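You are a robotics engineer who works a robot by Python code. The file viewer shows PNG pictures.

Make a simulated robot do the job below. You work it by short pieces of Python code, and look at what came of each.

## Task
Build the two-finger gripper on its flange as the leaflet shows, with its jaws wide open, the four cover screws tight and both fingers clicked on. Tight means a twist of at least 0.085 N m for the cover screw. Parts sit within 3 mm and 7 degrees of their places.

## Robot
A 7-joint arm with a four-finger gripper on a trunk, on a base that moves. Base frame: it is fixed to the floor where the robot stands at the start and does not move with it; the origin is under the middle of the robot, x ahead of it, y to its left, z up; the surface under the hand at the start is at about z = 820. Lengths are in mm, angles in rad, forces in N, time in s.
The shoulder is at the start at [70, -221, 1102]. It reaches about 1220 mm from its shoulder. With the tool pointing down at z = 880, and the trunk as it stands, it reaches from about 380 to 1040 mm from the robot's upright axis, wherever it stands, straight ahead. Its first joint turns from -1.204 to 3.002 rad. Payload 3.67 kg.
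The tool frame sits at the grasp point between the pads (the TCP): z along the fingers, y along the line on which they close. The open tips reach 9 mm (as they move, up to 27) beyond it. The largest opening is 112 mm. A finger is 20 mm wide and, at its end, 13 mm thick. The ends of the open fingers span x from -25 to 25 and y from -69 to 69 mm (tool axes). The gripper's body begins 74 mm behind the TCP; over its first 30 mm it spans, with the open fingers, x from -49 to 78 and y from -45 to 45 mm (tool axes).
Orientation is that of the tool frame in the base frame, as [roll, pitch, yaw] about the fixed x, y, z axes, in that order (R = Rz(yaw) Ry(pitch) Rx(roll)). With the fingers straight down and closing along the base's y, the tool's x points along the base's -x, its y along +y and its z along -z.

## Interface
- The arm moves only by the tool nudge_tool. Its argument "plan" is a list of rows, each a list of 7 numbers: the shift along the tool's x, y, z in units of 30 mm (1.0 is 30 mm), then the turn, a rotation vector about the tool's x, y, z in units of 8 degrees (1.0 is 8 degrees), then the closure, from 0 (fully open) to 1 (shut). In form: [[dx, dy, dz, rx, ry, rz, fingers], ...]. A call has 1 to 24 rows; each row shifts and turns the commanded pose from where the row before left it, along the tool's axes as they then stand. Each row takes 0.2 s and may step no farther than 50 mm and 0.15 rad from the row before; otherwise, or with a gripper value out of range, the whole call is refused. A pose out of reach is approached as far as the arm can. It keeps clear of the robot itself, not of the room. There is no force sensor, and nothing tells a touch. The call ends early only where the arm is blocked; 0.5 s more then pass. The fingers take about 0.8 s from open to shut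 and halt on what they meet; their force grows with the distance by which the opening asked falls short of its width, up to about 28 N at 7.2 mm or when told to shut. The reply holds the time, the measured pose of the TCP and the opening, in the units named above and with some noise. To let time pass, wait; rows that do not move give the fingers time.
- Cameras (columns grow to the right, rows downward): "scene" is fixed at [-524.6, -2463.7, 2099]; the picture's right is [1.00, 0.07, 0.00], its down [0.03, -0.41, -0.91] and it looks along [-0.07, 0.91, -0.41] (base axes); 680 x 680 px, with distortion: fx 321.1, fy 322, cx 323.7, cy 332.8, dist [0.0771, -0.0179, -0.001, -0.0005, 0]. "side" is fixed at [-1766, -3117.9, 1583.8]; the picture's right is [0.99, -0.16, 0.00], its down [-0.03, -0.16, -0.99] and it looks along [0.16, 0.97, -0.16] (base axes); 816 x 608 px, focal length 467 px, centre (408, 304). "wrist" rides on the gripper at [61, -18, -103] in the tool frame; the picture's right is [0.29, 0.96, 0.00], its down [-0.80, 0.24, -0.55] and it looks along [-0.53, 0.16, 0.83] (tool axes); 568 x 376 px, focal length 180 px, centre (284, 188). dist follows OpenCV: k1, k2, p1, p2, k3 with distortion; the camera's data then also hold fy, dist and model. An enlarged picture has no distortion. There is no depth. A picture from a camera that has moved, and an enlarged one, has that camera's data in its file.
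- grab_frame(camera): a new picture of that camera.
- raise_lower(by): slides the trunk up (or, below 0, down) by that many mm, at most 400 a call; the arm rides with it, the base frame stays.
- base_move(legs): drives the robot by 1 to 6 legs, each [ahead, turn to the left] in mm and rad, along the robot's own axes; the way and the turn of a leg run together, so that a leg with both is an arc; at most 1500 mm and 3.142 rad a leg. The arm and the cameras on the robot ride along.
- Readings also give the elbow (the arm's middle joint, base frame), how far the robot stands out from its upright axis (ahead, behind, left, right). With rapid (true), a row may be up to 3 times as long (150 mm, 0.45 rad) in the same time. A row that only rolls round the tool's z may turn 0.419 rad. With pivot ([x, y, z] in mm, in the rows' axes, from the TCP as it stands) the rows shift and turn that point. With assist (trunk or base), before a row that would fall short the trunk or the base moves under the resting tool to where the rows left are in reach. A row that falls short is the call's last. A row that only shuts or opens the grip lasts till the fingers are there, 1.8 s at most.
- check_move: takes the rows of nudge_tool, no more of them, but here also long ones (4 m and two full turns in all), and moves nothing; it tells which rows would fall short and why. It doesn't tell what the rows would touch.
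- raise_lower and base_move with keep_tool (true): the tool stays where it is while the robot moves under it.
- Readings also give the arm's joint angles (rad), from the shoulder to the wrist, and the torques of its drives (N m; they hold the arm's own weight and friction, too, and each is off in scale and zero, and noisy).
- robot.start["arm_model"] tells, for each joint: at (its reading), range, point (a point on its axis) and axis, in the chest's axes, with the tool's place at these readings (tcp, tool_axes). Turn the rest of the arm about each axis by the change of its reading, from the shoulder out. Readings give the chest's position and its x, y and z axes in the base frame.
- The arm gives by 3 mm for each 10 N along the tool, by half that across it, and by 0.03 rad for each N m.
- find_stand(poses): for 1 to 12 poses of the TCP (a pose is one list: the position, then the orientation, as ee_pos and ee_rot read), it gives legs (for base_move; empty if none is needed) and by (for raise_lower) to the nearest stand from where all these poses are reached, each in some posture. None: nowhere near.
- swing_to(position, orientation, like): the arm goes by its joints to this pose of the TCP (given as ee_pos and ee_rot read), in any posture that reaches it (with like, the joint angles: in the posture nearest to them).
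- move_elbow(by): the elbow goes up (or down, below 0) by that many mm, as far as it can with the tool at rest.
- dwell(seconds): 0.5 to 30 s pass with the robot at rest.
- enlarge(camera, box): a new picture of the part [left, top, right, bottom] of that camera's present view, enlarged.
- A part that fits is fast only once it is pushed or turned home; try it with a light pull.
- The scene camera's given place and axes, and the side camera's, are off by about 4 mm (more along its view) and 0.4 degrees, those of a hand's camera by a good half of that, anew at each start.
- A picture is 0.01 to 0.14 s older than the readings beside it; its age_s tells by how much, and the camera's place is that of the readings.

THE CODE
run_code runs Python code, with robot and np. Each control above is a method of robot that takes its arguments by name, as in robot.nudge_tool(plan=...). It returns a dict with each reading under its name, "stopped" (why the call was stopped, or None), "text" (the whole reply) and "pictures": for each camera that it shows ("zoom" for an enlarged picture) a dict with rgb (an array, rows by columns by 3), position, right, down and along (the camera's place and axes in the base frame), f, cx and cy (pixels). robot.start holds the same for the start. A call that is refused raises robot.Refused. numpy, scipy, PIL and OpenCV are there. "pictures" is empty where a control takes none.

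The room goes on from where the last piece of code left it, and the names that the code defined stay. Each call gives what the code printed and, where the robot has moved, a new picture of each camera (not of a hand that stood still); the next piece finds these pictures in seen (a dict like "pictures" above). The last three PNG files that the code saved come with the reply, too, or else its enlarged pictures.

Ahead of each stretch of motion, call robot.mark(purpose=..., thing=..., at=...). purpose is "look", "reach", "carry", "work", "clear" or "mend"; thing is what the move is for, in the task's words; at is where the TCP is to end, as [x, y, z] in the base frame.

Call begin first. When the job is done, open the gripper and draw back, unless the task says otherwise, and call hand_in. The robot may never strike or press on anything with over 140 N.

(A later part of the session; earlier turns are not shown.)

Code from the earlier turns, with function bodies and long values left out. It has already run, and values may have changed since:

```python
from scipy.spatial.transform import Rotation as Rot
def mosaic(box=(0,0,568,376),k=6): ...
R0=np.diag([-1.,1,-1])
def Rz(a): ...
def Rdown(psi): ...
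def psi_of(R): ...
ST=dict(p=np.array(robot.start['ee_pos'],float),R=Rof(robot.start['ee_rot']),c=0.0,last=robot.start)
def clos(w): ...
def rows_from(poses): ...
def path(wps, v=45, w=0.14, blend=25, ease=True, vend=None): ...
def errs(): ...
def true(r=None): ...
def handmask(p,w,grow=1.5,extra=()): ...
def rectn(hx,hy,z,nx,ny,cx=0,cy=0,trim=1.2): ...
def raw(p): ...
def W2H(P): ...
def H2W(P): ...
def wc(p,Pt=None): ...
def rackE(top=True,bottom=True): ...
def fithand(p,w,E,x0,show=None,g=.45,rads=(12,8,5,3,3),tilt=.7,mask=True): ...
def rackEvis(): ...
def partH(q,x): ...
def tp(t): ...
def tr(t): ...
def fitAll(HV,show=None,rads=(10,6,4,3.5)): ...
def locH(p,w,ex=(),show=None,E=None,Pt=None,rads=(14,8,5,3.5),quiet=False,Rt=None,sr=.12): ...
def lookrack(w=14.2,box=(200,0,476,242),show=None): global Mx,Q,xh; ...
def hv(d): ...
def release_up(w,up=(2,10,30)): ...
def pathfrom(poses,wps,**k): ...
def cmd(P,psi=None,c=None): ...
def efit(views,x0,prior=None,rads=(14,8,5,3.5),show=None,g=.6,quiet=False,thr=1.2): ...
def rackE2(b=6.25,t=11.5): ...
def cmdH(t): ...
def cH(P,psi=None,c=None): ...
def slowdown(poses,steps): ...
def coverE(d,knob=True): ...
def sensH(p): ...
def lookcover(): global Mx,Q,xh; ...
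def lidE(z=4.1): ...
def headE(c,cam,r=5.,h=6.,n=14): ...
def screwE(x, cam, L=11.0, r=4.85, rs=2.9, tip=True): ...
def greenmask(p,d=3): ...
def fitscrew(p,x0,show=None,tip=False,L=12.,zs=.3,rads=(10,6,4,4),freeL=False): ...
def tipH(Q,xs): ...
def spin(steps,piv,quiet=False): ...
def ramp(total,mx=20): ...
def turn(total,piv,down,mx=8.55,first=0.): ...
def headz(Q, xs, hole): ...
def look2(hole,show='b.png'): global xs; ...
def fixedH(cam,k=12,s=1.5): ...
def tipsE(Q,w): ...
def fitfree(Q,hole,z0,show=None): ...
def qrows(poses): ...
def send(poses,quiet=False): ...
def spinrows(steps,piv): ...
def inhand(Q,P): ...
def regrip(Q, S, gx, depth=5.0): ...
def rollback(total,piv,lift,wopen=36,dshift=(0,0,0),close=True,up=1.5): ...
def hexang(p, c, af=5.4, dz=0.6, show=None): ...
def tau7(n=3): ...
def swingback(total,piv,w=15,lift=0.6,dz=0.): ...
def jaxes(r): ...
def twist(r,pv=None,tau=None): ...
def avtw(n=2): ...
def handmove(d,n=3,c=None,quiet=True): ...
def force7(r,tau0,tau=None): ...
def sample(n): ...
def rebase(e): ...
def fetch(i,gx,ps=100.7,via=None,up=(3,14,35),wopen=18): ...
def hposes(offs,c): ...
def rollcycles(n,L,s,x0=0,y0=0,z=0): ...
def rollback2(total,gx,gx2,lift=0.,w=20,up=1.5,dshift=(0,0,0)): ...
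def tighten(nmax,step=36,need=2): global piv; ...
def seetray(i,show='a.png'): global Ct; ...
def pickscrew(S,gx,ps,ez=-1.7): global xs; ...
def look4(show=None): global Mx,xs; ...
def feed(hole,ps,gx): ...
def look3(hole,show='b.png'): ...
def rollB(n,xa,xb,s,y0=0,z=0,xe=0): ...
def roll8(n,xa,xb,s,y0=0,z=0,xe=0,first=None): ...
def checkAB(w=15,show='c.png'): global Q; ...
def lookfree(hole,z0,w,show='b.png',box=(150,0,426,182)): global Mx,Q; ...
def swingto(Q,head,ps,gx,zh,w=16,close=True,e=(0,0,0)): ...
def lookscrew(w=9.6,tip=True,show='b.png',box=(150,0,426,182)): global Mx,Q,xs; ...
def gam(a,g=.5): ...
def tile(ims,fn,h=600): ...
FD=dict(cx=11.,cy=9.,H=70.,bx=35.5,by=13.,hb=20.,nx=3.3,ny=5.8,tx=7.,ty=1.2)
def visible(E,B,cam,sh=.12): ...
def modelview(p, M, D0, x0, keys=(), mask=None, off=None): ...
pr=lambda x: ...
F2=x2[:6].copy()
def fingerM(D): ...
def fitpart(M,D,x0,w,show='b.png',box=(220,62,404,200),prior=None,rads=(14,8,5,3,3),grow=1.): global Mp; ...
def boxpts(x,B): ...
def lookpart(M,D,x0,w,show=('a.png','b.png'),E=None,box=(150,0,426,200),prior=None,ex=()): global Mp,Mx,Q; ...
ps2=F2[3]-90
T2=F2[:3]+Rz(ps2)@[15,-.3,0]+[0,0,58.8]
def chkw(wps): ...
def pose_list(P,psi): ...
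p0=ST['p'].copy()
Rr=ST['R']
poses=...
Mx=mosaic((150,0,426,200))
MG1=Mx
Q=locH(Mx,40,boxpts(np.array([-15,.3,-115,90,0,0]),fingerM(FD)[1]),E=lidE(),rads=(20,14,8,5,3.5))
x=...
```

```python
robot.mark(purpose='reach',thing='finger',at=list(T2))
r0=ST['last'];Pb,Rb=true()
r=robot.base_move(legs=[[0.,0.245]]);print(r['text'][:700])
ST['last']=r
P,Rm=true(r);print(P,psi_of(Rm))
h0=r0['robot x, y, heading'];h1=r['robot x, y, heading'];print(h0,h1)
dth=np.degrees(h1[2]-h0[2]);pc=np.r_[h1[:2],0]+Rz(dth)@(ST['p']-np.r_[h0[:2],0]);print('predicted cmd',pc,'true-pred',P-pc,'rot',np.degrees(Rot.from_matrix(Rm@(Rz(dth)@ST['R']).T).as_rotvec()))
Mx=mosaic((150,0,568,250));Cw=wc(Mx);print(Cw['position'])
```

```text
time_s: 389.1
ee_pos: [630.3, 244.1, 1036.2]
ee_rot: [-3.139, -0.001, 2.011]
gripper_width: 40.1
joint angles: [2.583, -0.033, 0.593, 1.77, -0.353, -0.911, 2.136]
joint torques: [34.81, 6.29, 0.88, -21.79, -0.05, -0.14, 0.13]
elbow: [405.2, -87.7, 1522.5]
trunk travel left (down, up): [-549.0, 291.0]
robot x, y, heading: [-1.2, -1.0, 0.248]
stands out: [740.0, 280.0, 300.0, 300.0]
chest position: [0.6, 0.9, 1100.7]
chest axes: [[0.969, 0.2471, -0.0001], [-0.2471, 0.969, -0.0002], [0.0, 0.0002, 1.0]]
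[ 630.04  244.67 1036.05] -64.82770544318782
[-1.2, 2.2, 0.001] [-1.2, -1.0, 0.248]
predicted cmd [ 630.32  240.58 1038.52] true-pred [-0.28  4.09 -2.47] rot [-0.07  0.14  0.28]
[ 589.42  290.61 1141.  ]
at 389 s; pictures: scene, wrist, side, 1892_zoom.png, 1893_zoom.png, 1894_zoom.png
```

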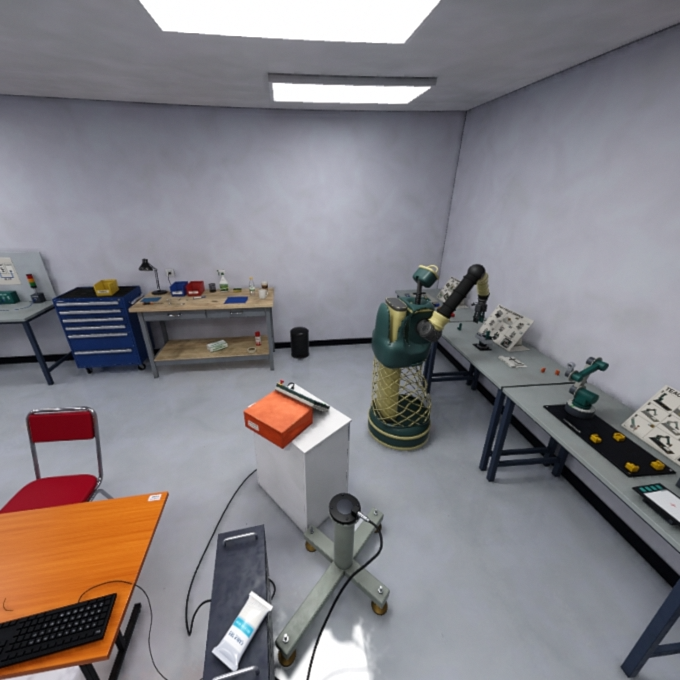

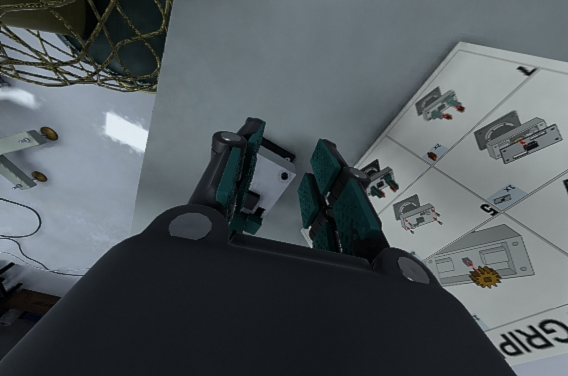

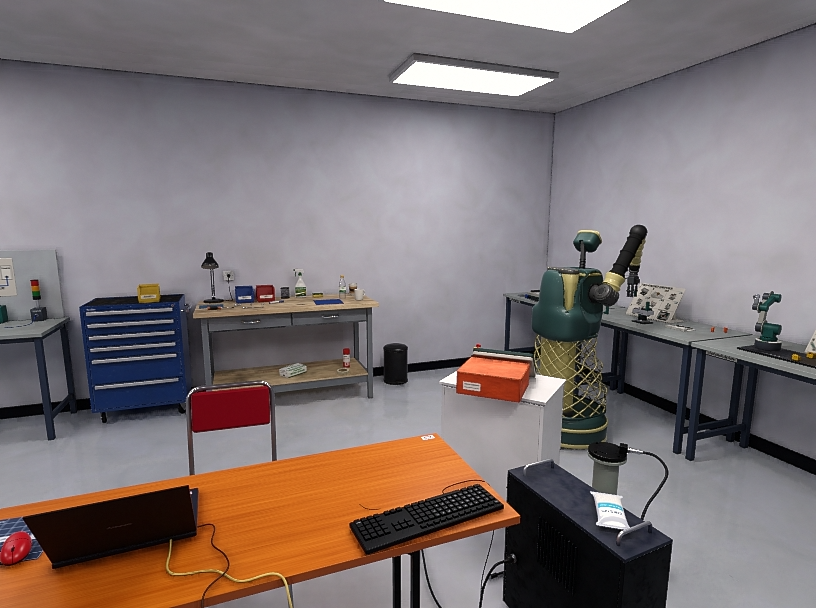

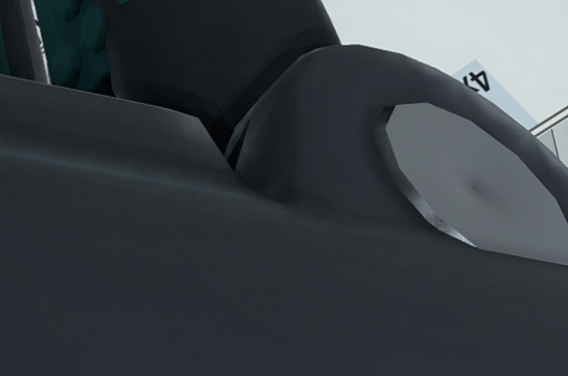

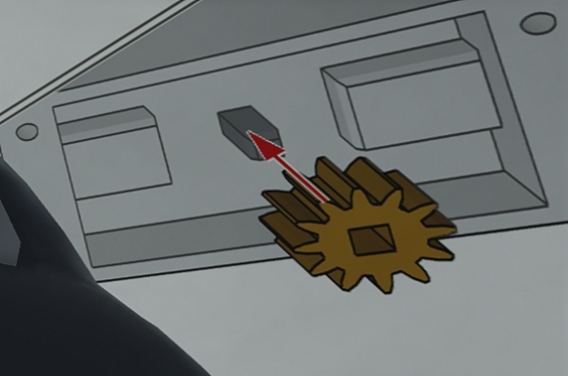

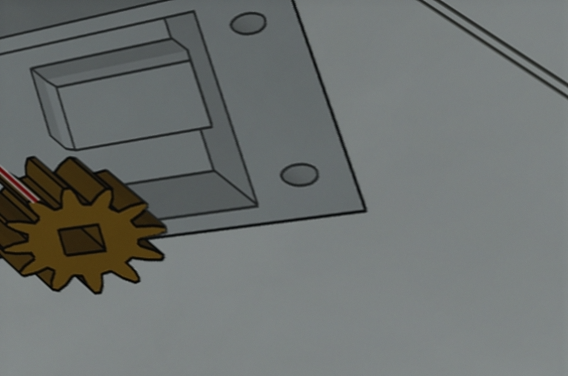

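```python
dth=14.4
off=Pb-ST['p'];ST['p']=P-Rz(dth)@off;ST['R']=Rz(dth)@ST['R']
Q=locH(Mx,40,(),E=lidE(),rads=(24,16,10,6,3.5),show='c.png')
e=H2W(Q['Pt'])-P;print('vision - readings',e)
if np.linalg.norm(e)<3:
    robot.mark(purpose='reach',thing='finger',at=list(T2))
    poses=path([cmd(T2+[4,-45,85],ps2-10,clos(42)),cmd(T2+[0,0,56],ps2,clos(42)),cmd(T2+[0,0,10])],blend=15,w=.147)
    r=send(slowdown(poses,[5,3,2]))
    Mx=mosaic((190,0,400,200));Cw=wc(Mx)
    V=[modelview(Cw,fingerM,FD,F2,mask=handmask(Mx,42,1.5))]
    x=efit(V,F2,lambda x:np.r_[(x[2]-818.8)/.5,x[4:6]/.1],rads=(24,16,10,6,4,3),g=.5,thr=1.,show=['a.png']);print(x)
    P,Rm=true();print('in hand',R0@Rm.T@(x[:3]-P),x[3]-psi_of(Rm))
```

```text
edges [40] med 0.07 in 0.95
corr [-0.6   0.27 -0.32  0.06  0.11 -0.03] hand in housing [-10.27 114.05 118.38] psi -75.56 tilt [0.02 0.25]
vision - readings [-0.88  0.21 -0.44]
t 392.4 TCP [603.97 499.63 876.62] psi -1.54 tilt [0.01 0.08] | true-cmd [ 1.03 -0.42 -2.89] rot [ 0.01  0.08 -0.12] | w 41.2 stop None 
   q [2.086, -0.3, 0.86, 1.278, -0.717, -1.031, 1.41] tau [43.05, 9.83, 5.35, -19.35, 0.05, 0.05, 0.23]
edges [124] med 0.57 in 0.84
[588.64 499.22 819.08  89.24   0.04   0.12]
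in hand [-15.23  -0.83 -57.57] 90.7776546729248
at 392 s; pictures: scene, wrist, side, c.png, a.png
```

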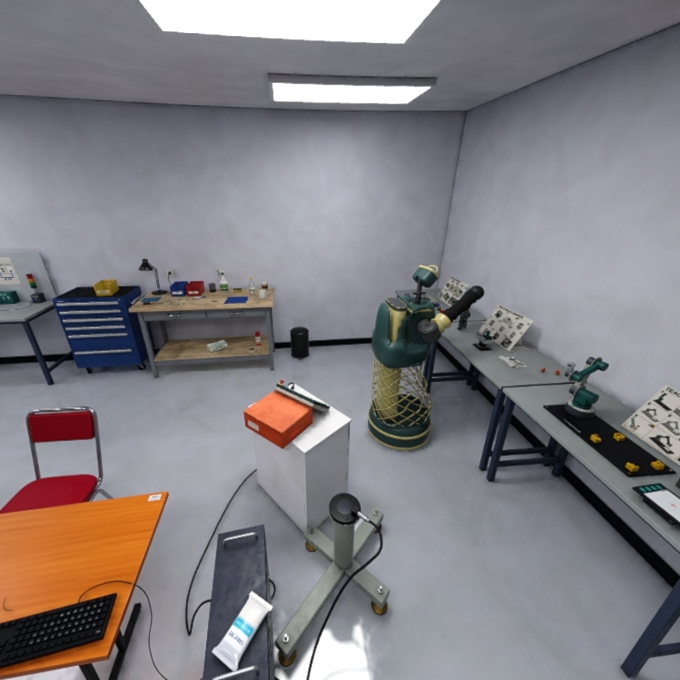

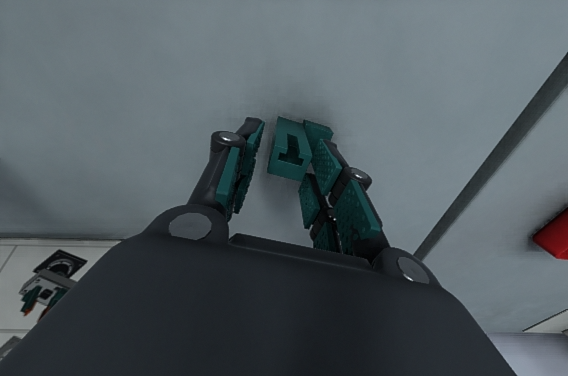

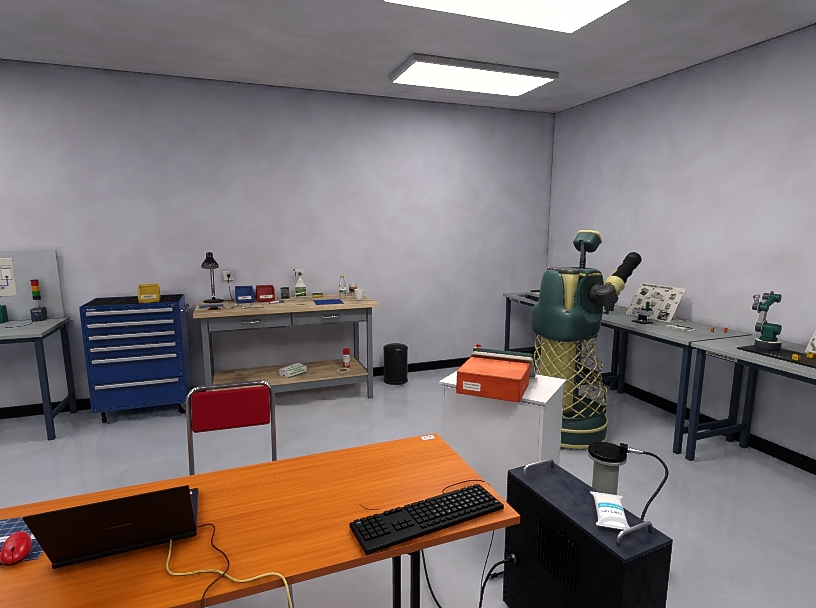

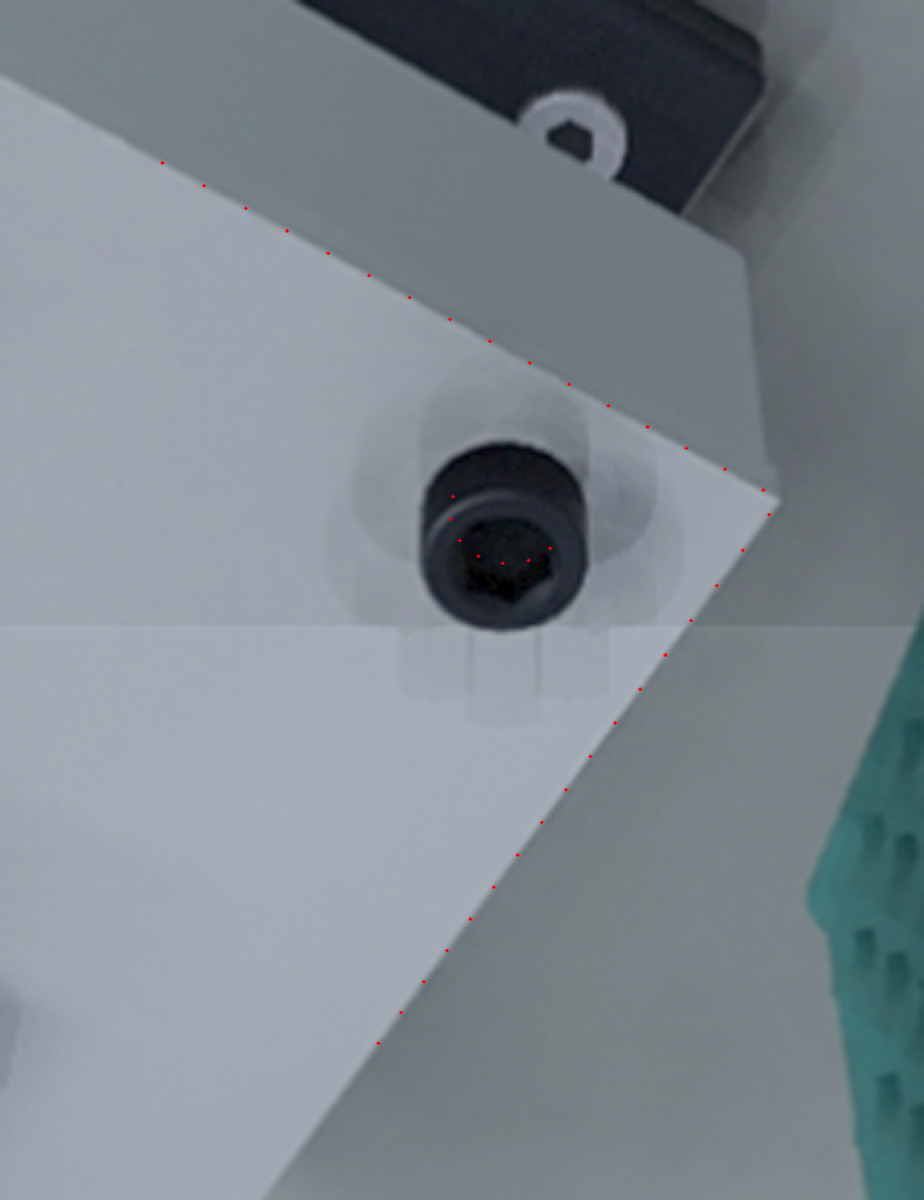

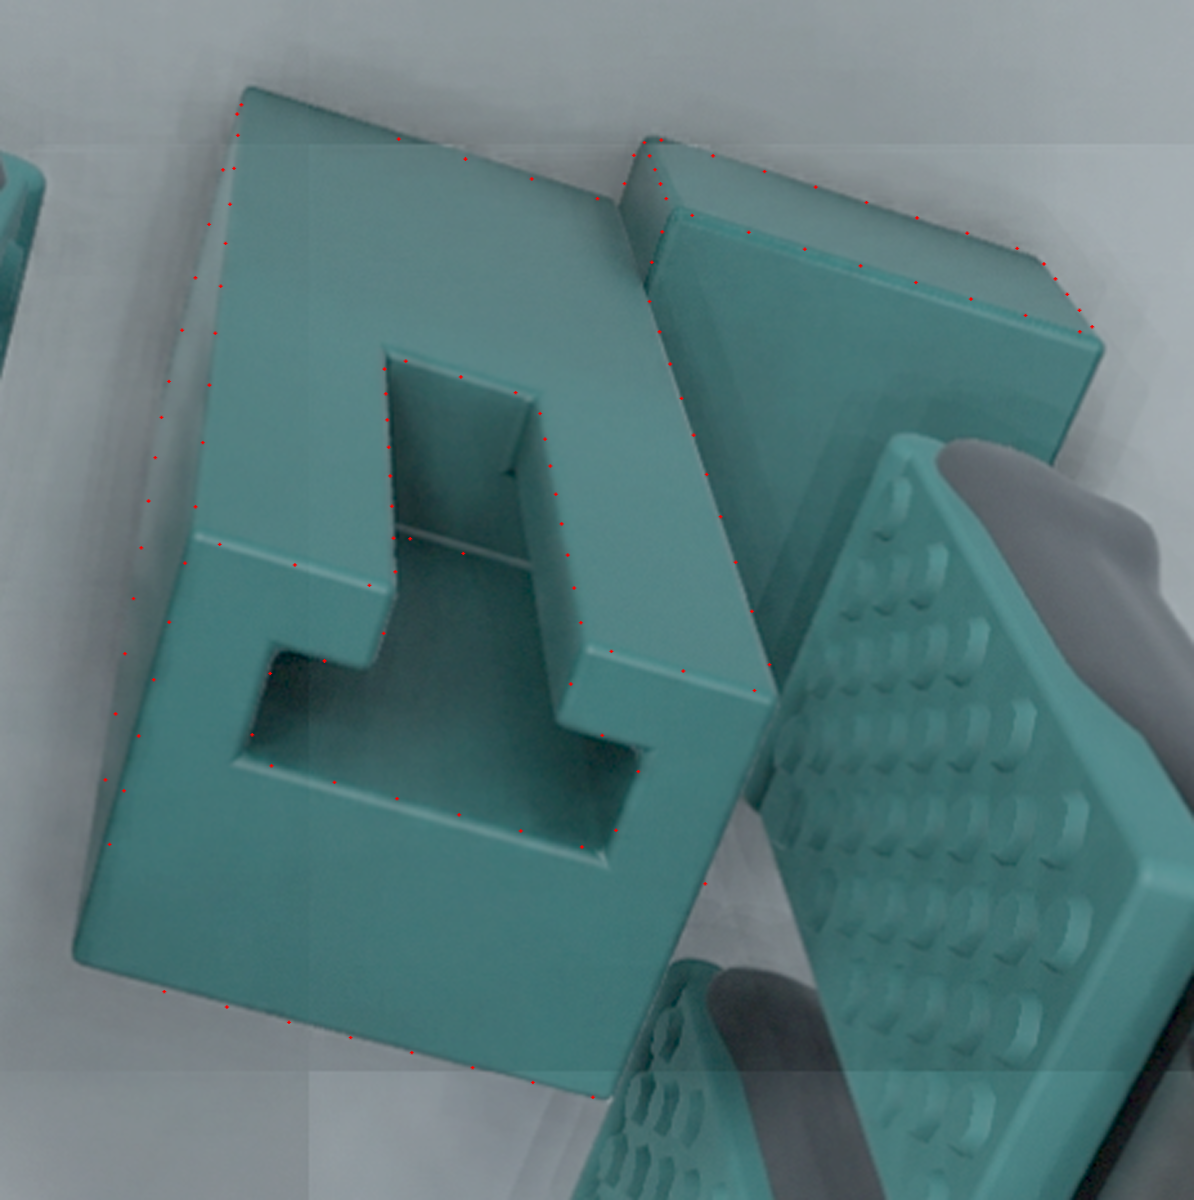

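```python
p0=ST['p'].copy();Rr=ST['R'];d=Rr@R0@np.array([0,-1.1,0]);Rn=Rz(.5)@Rr
r=send([(p0+d,Rn,clos(33)),(p0+d,Rn,clos(25)),(p0+d,Rn,1.)])
xp=fitpart(fingerM,FD,np.array([-15.2,.3,-57.5,90,0,0]),22,show=None)
Rg=Rdown(-79.24)
Qg=locH(MG1,40,boxpts(np.array([-15,.3,-115,90,0,0]),fingerM(FD)[1]),E=lidE(),rads=(20,14,8,5,3.5),Pt=np.array([671.26,81.38,1035.75]),Rt=Rg)
def postE(x):
    return np.vstack([rectn(6.25-1.1,7.25-1.1,15.1,5,6,x[0],x[1]),rectn(6.25,7.25,14,5,6,x[0],x[1])])
x=efit([(Qg,None,postE)],[-24.4,38.],None,rads=(6,4,3),g=.6,thr=1.,show=['a.png']);print('post',x)
```

```text
t 393.4 TCP [603.52 498.25 876.57] psi -0.98 tilt [0.03 0.07] | true-cmd [ 0.61 -0.6  -2.94] rot [ 0.03  0.07 -0.04] | w 22.2 stop None 
   q [2.086, -0.298, 0.86, 1.281, -0.719, -1.03, 1.403] tau [42.39, 9.34, 5.11, -20.11, 0.0, -0.02, 0.25]
edges [70] med 0.38 in 0.91
part in hand [-14.62   0.43 -57.32  90.11   0.12   0.39]
edges [171] med 0.33 in 0.91
corr [-1.23  0.25  0.27  0.04  0.17  0.04] hand in housing [ -0.77 -54.09 118.69] psi -89.90 tilt [0.04 0.17]
edges [37] med 0.69 in 0.81
post [-23.92  37.73]
at 393 s; pictures: scene, wrist, side, a.png
```

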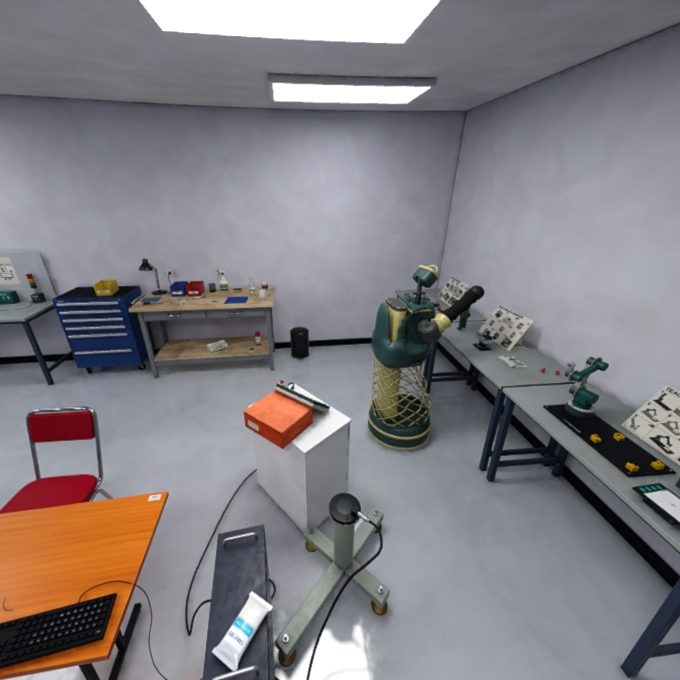

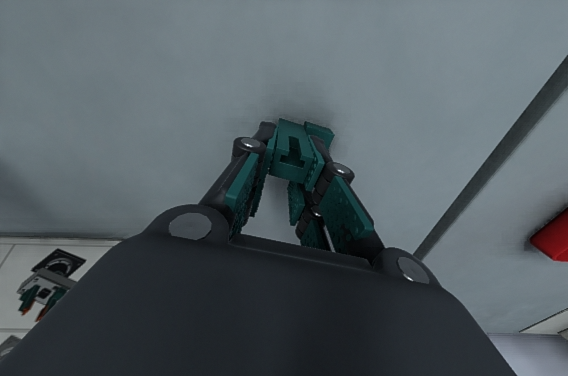

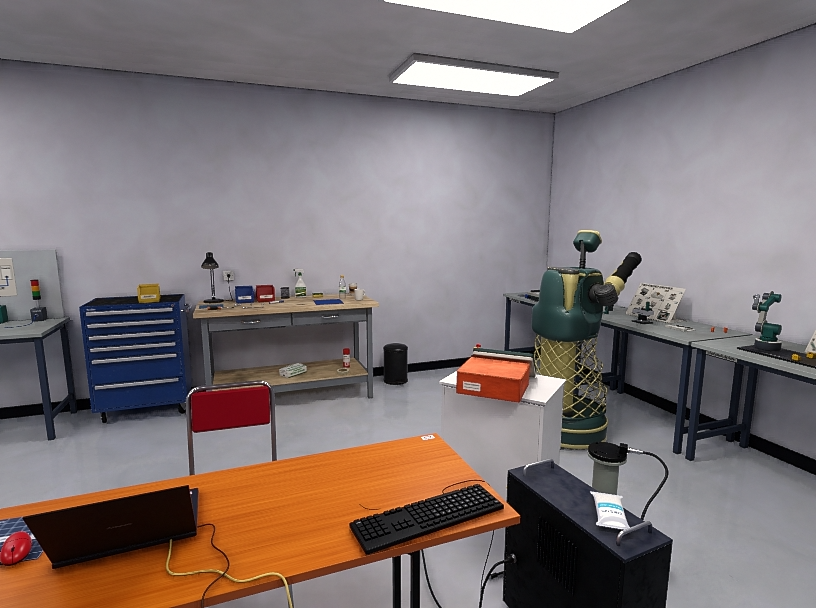

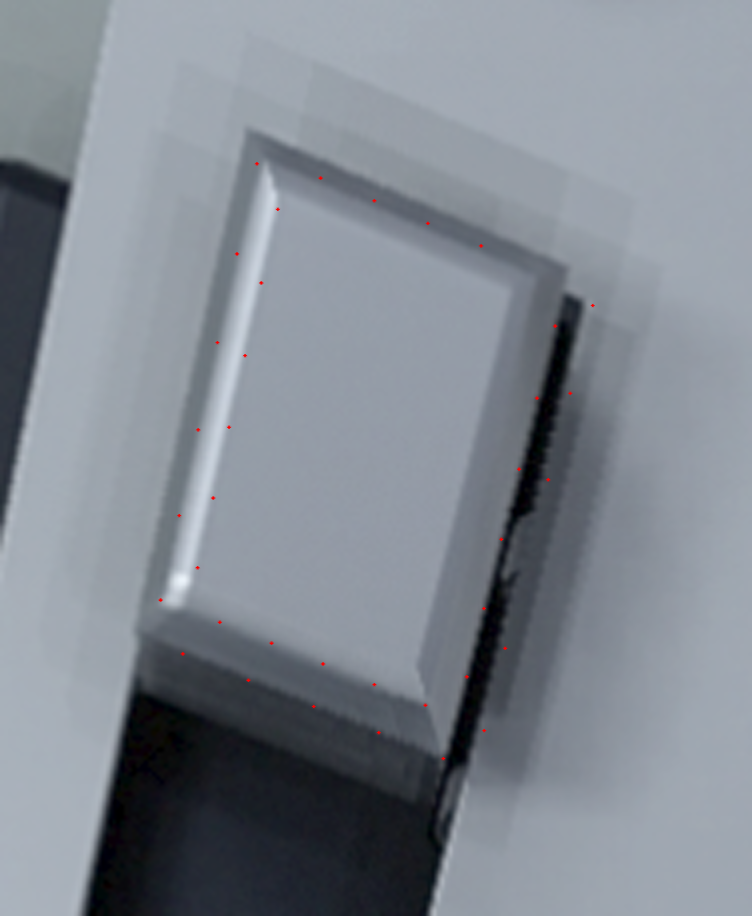

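```python
def postE(x): return rectn(x[2],x[3],13.2,6,7,x[0],x[1])
x=efit([(Qg,None,postE)],[-24.75,37.9,6,7],None,rads=(4,3,3),g=.6,thr=1.,show=['c.png']);print('post',x)
TH=np.array([-.2,37.9,19.5])-Rz(90)@xp[:3];print(TH)
robot.mark(purpose='carry',thing='finger',at=list(H2W(TH-[0,0,14.4])))
p0=ST['p'].copy();Rr=ST['R']
poses=[(p0+[0,0,u],Rr,1.0) for u in(4,15)]
poses=pathfrom(poses,[(p0+[3,-20,65],Rz(8)@Rr,None),cH([0,125,98],72),cH(TH+[0,4,20],90),cH(TH+[0,0,7],90)],blend=22,w=.147)
poses=slowdown(poses,[3,2.5,1.5]);print(len(poses))
r=send(poses)
xp,Ph,Rh=lookpart(fingerM,FD,xp,22,show=('a.png',None));print('socket',Ph+Rh@[24.5,0,0])
```

```text
edges [26] med 0.16 in 1.0
post [-24.79  37.67   6.07   7.02]
[ 0.23 52.52 76.82]
20
t 398.5 TCP [651.06 186.47 992.84] psi 100.69 tilt [0.05 0.03] | true-cmd [ 0.51  0.31 -2.77] rot [0.05 0.03 0.03] | w 22.2 stop None 
   q [2.152, 0.412, 1.082, 1.845, -1.096, -1.237, -0.29] tau [41.36, -3.42, 9.37, -14.98, 0.06, -0.07, 0.22]
edges [68] med 0.52 in 0.82
edges [116] med 0.15 in 0.99
corr [ 0.28 -0.28  0.81 -0.03 -0.01  0.05] hand in housing [ 0.65 52.25 76.38] psi 90.04 tilt [0.02 0.01]
part in hand [-14.95   0.27 -55.84  89.73   0.21   0.11] 
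part in housing [ 0.39 37.32 20.54] yaw 179.78 tilt [-0.08  0.22]
socket [-24.11  37.41  20.63]
at 399 s; pictures: scene, wrist, side, c.png, a.png
```

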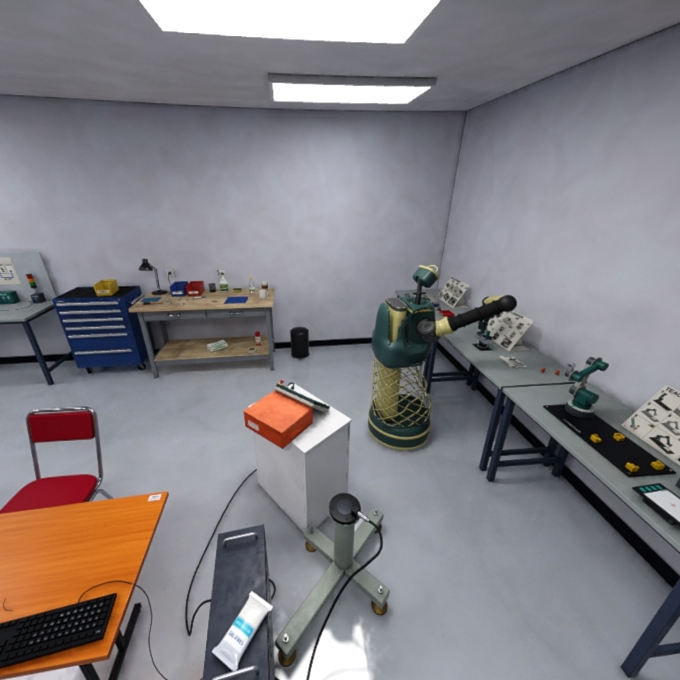

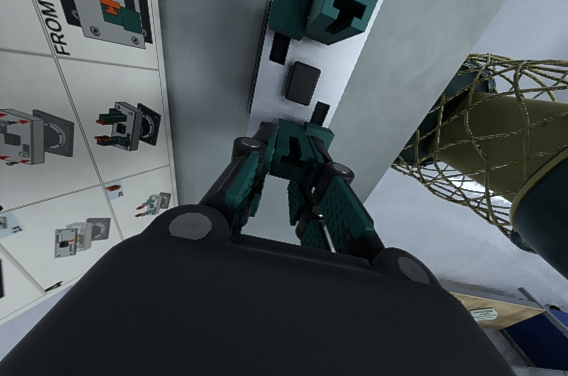

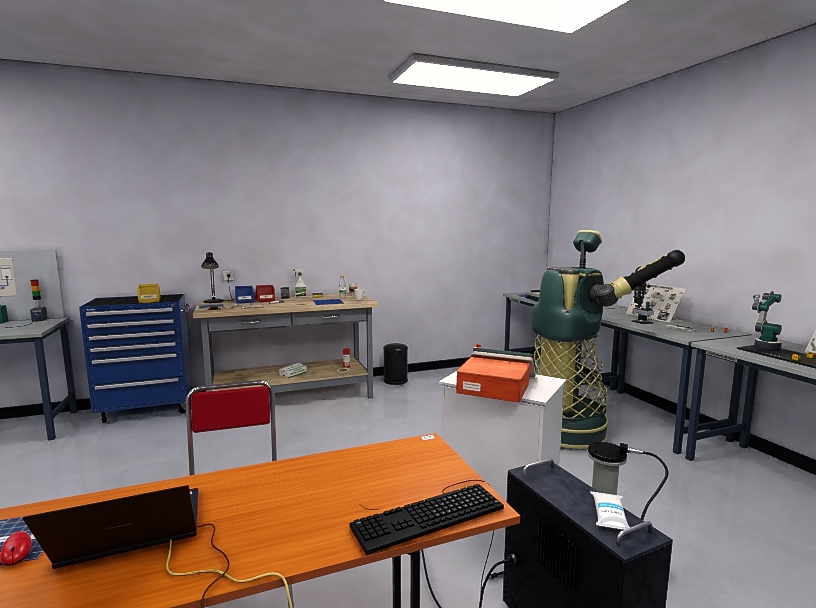

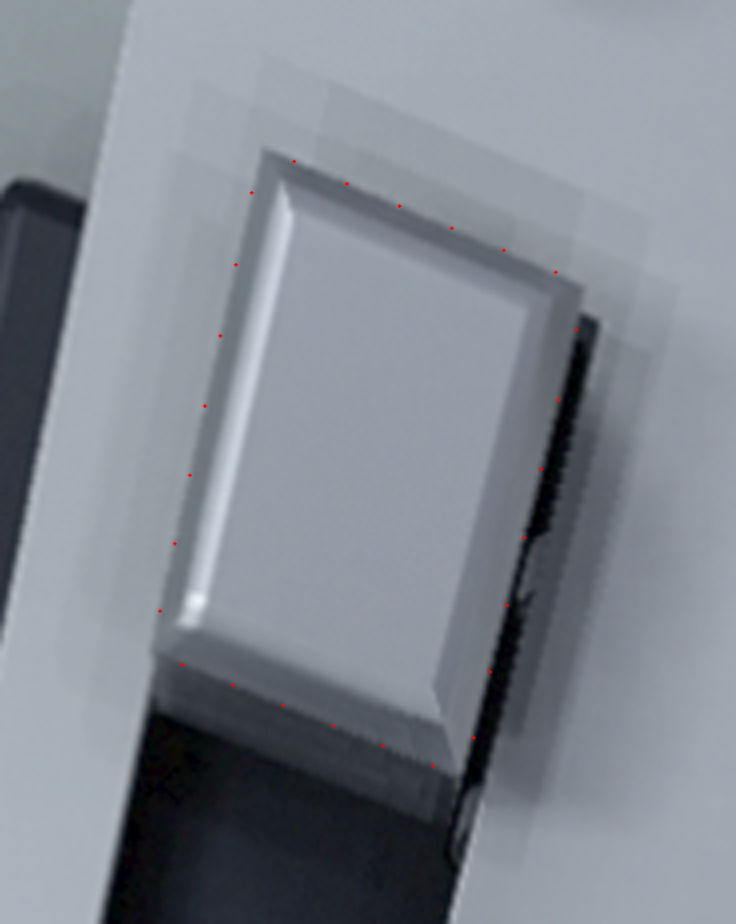

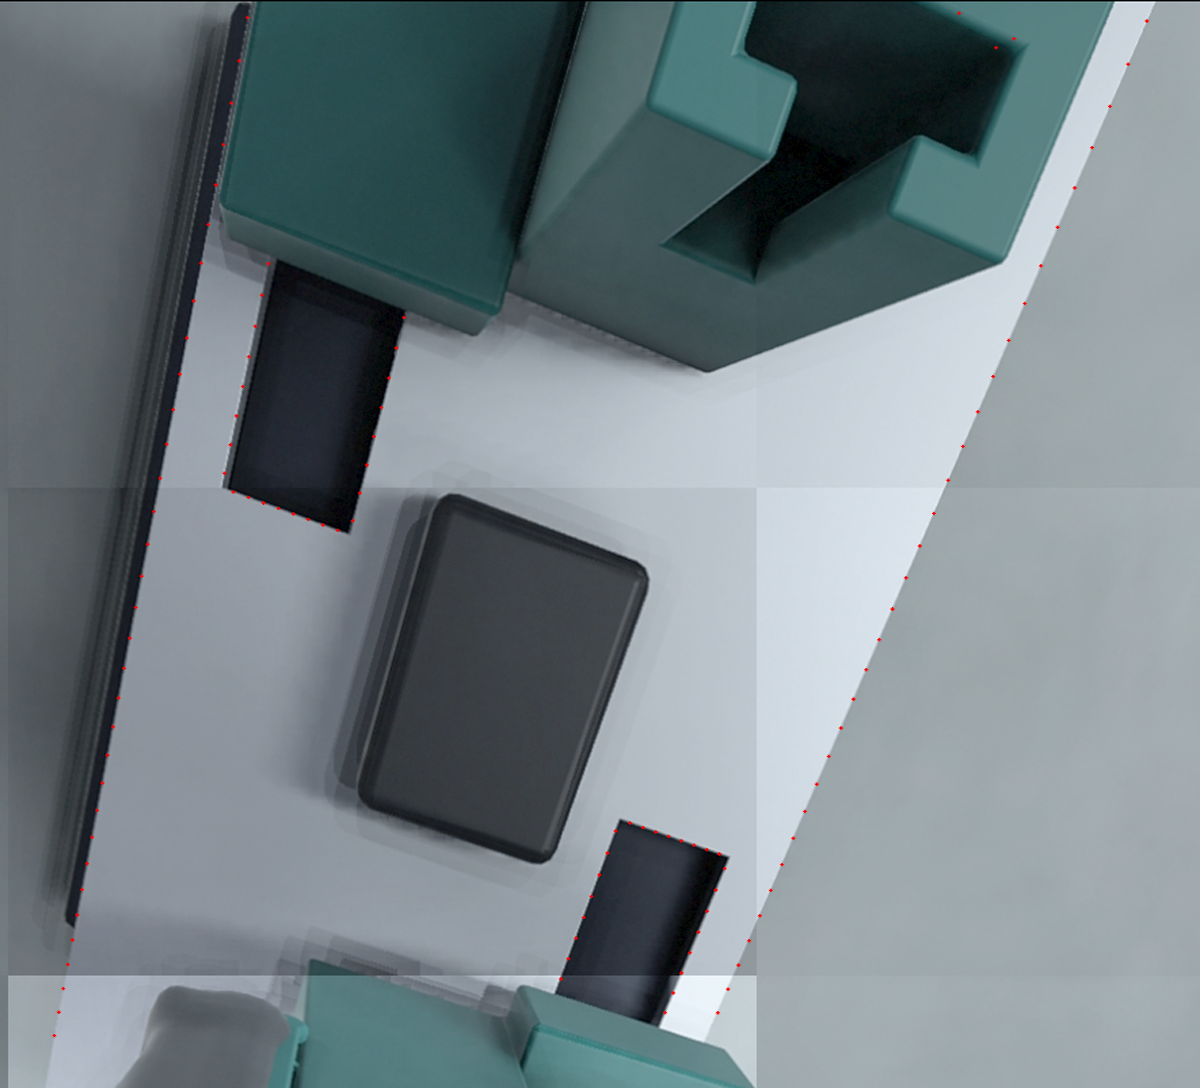

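```python
MG2=Mx;QG2=Q
robot.mark(purpose='carry',thing='finger',at=list(H2W(Q['Pt']-[0,0,14])))
p0=ST['p'].copy();Rr=Rz(.15)@ST['R'];d=hv([-.55,.1,0])
r=send([(p0+d-[0,0,z],Rr,1.) for z in(1.5,3.3,5.3,8,11,13.5,15)],quiet=True)
P=W2H(true()[0]);print('hand',P,errs()[0])
if P[2]<65:
    robot.mark(purpose='work',thing='finger',at=list(H2W(Q['Pt']-[0,0,14])))
    r=send([(p0+d-[0,0,z],Rr,1.) for z in(17,19,20.2)])
xp=np.array([-14.6,.4,-57.6,90,.2,.3])
prF=lambda x:np.r_[(x[1]-.3)/.3,(x[2]+57.7)/.05,(x[3]-90)/.5,x[4]/.5,x[5]/1.]
xp,Ph,Rh=lookpart(fingerM,FD,xp,22,show=(None,'b.png'),prior=prF);print('socket',Ph+Rh@[24.5,0,0])
```

```text
hand [-0.12 52.95 62.32] [ 0.52  0.67 -1.06]
t 400.8 TCP [650.42 186.85 979.59] psi 100.73 tilt [-0.24  0.09] | true-cmd [0.47 0.8  4.08] rot [-0.24  0.09 -0.09] | w 22.2 stop None 
   q [2.136, 0.407, 1.077, 1.848, -1.112, -1.229, -0.281] tau [33.25, -5.11, 4.9, -9.7, 0.16, 0.08, 0.31]
edges [67] med 0.5 in 0.84
edges [107] med 0.12 in 1.0
corr [ 0.14 -0.25  0.47 -0.02 -0.    0.03] hand in housing [-0.03 52.79 62.81] psi 90.05 tilt [-0.24  0.13]
part in hand [-14.56   0.46 -57.7   90.     0.07   0.46] 
part in housing [-0.62 37.98  5.18] yaw -179.95 tilt [-0.7  0.2]
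socket [-25.12  37.96   5.27]
at 401 s; pictures: scene, wrist, side, b.png
```

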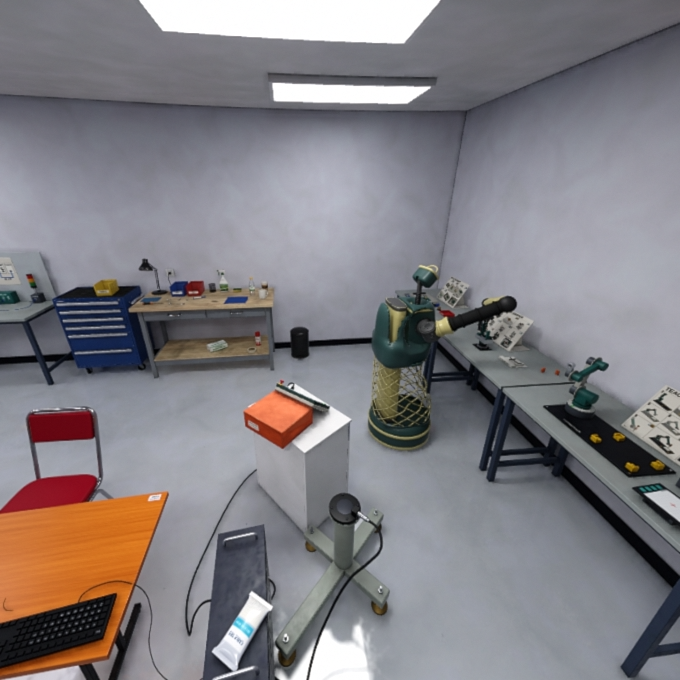

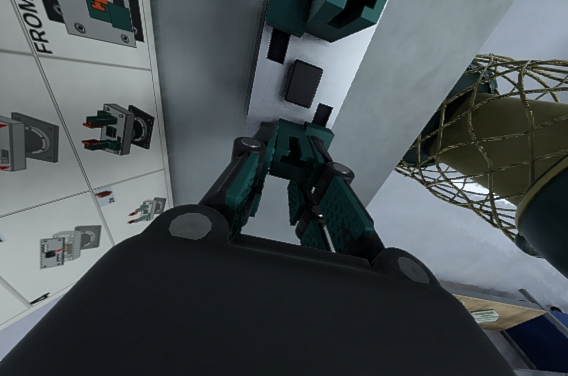

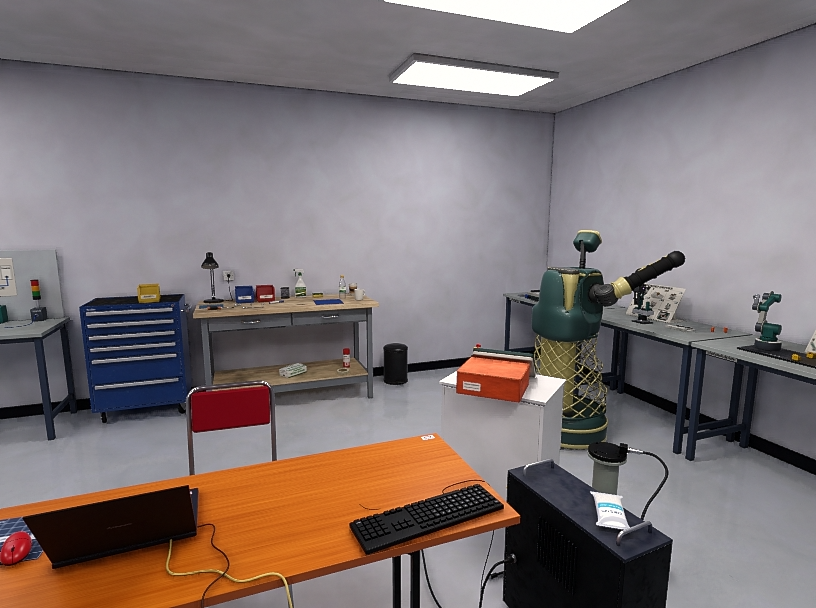

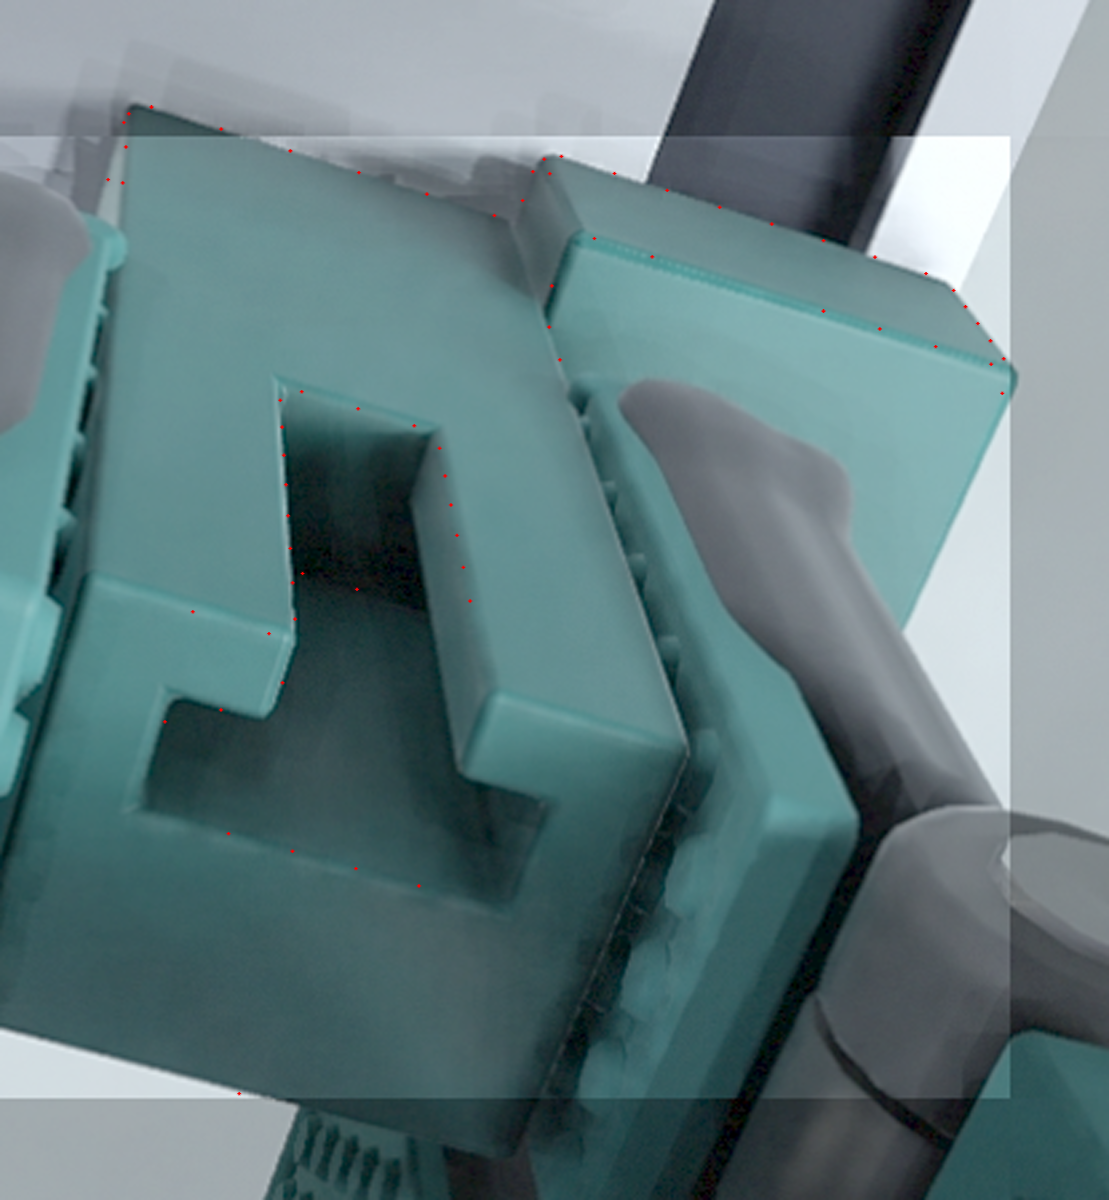

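```python
p0=ST['p'].copy();Rr=ST['R']
r=send([(p0+[0,0,z],Rr,1.) for z in(3.3,6.6,8.7,9.9)])
xp,Ph,Rh=lookpart(fingerM,FD,xp,22,show=(None,'b.png'),prior=prF);print('socket',Ph+Rh@[24.5,0,0])
```

```text
t 401.8 TCP [650.27 186.06 980.32] psi 100.74 tilt [ 0.19 -0.04] | true-cmd [ 0.31  0.01 -5.09] rot [ 0.19 -0.04 -0.08] | w 22.2 stop None 
   q [2.142, 0.412, 1.075, 1.854, -1.112, -1.222, -0.281] tau [45.69, -1.74, 10.9, -17.33, -0.48, -0.19, 0.27]
edges [66] med 0.44 in 0.83
edges [108] med 0.09 in 1.0
corr [ 0.26 -0.07  0.39 -0.   -0.02 -0.01] hand in housing [-0.15 52.25 63.47] psi 90.04 tilt [ 0.17 -0.09]
part in hand [-14.56   0.48 -57.7   89.99   0.1    0.44] 
part in housing [-0.52 37.87  5.73] yaw -179.97 tilt [-0.27  0.  ]
socket [-25.02  37.86   5.73]
at 402 s; pictures: scene, wrist, side, b.png
```

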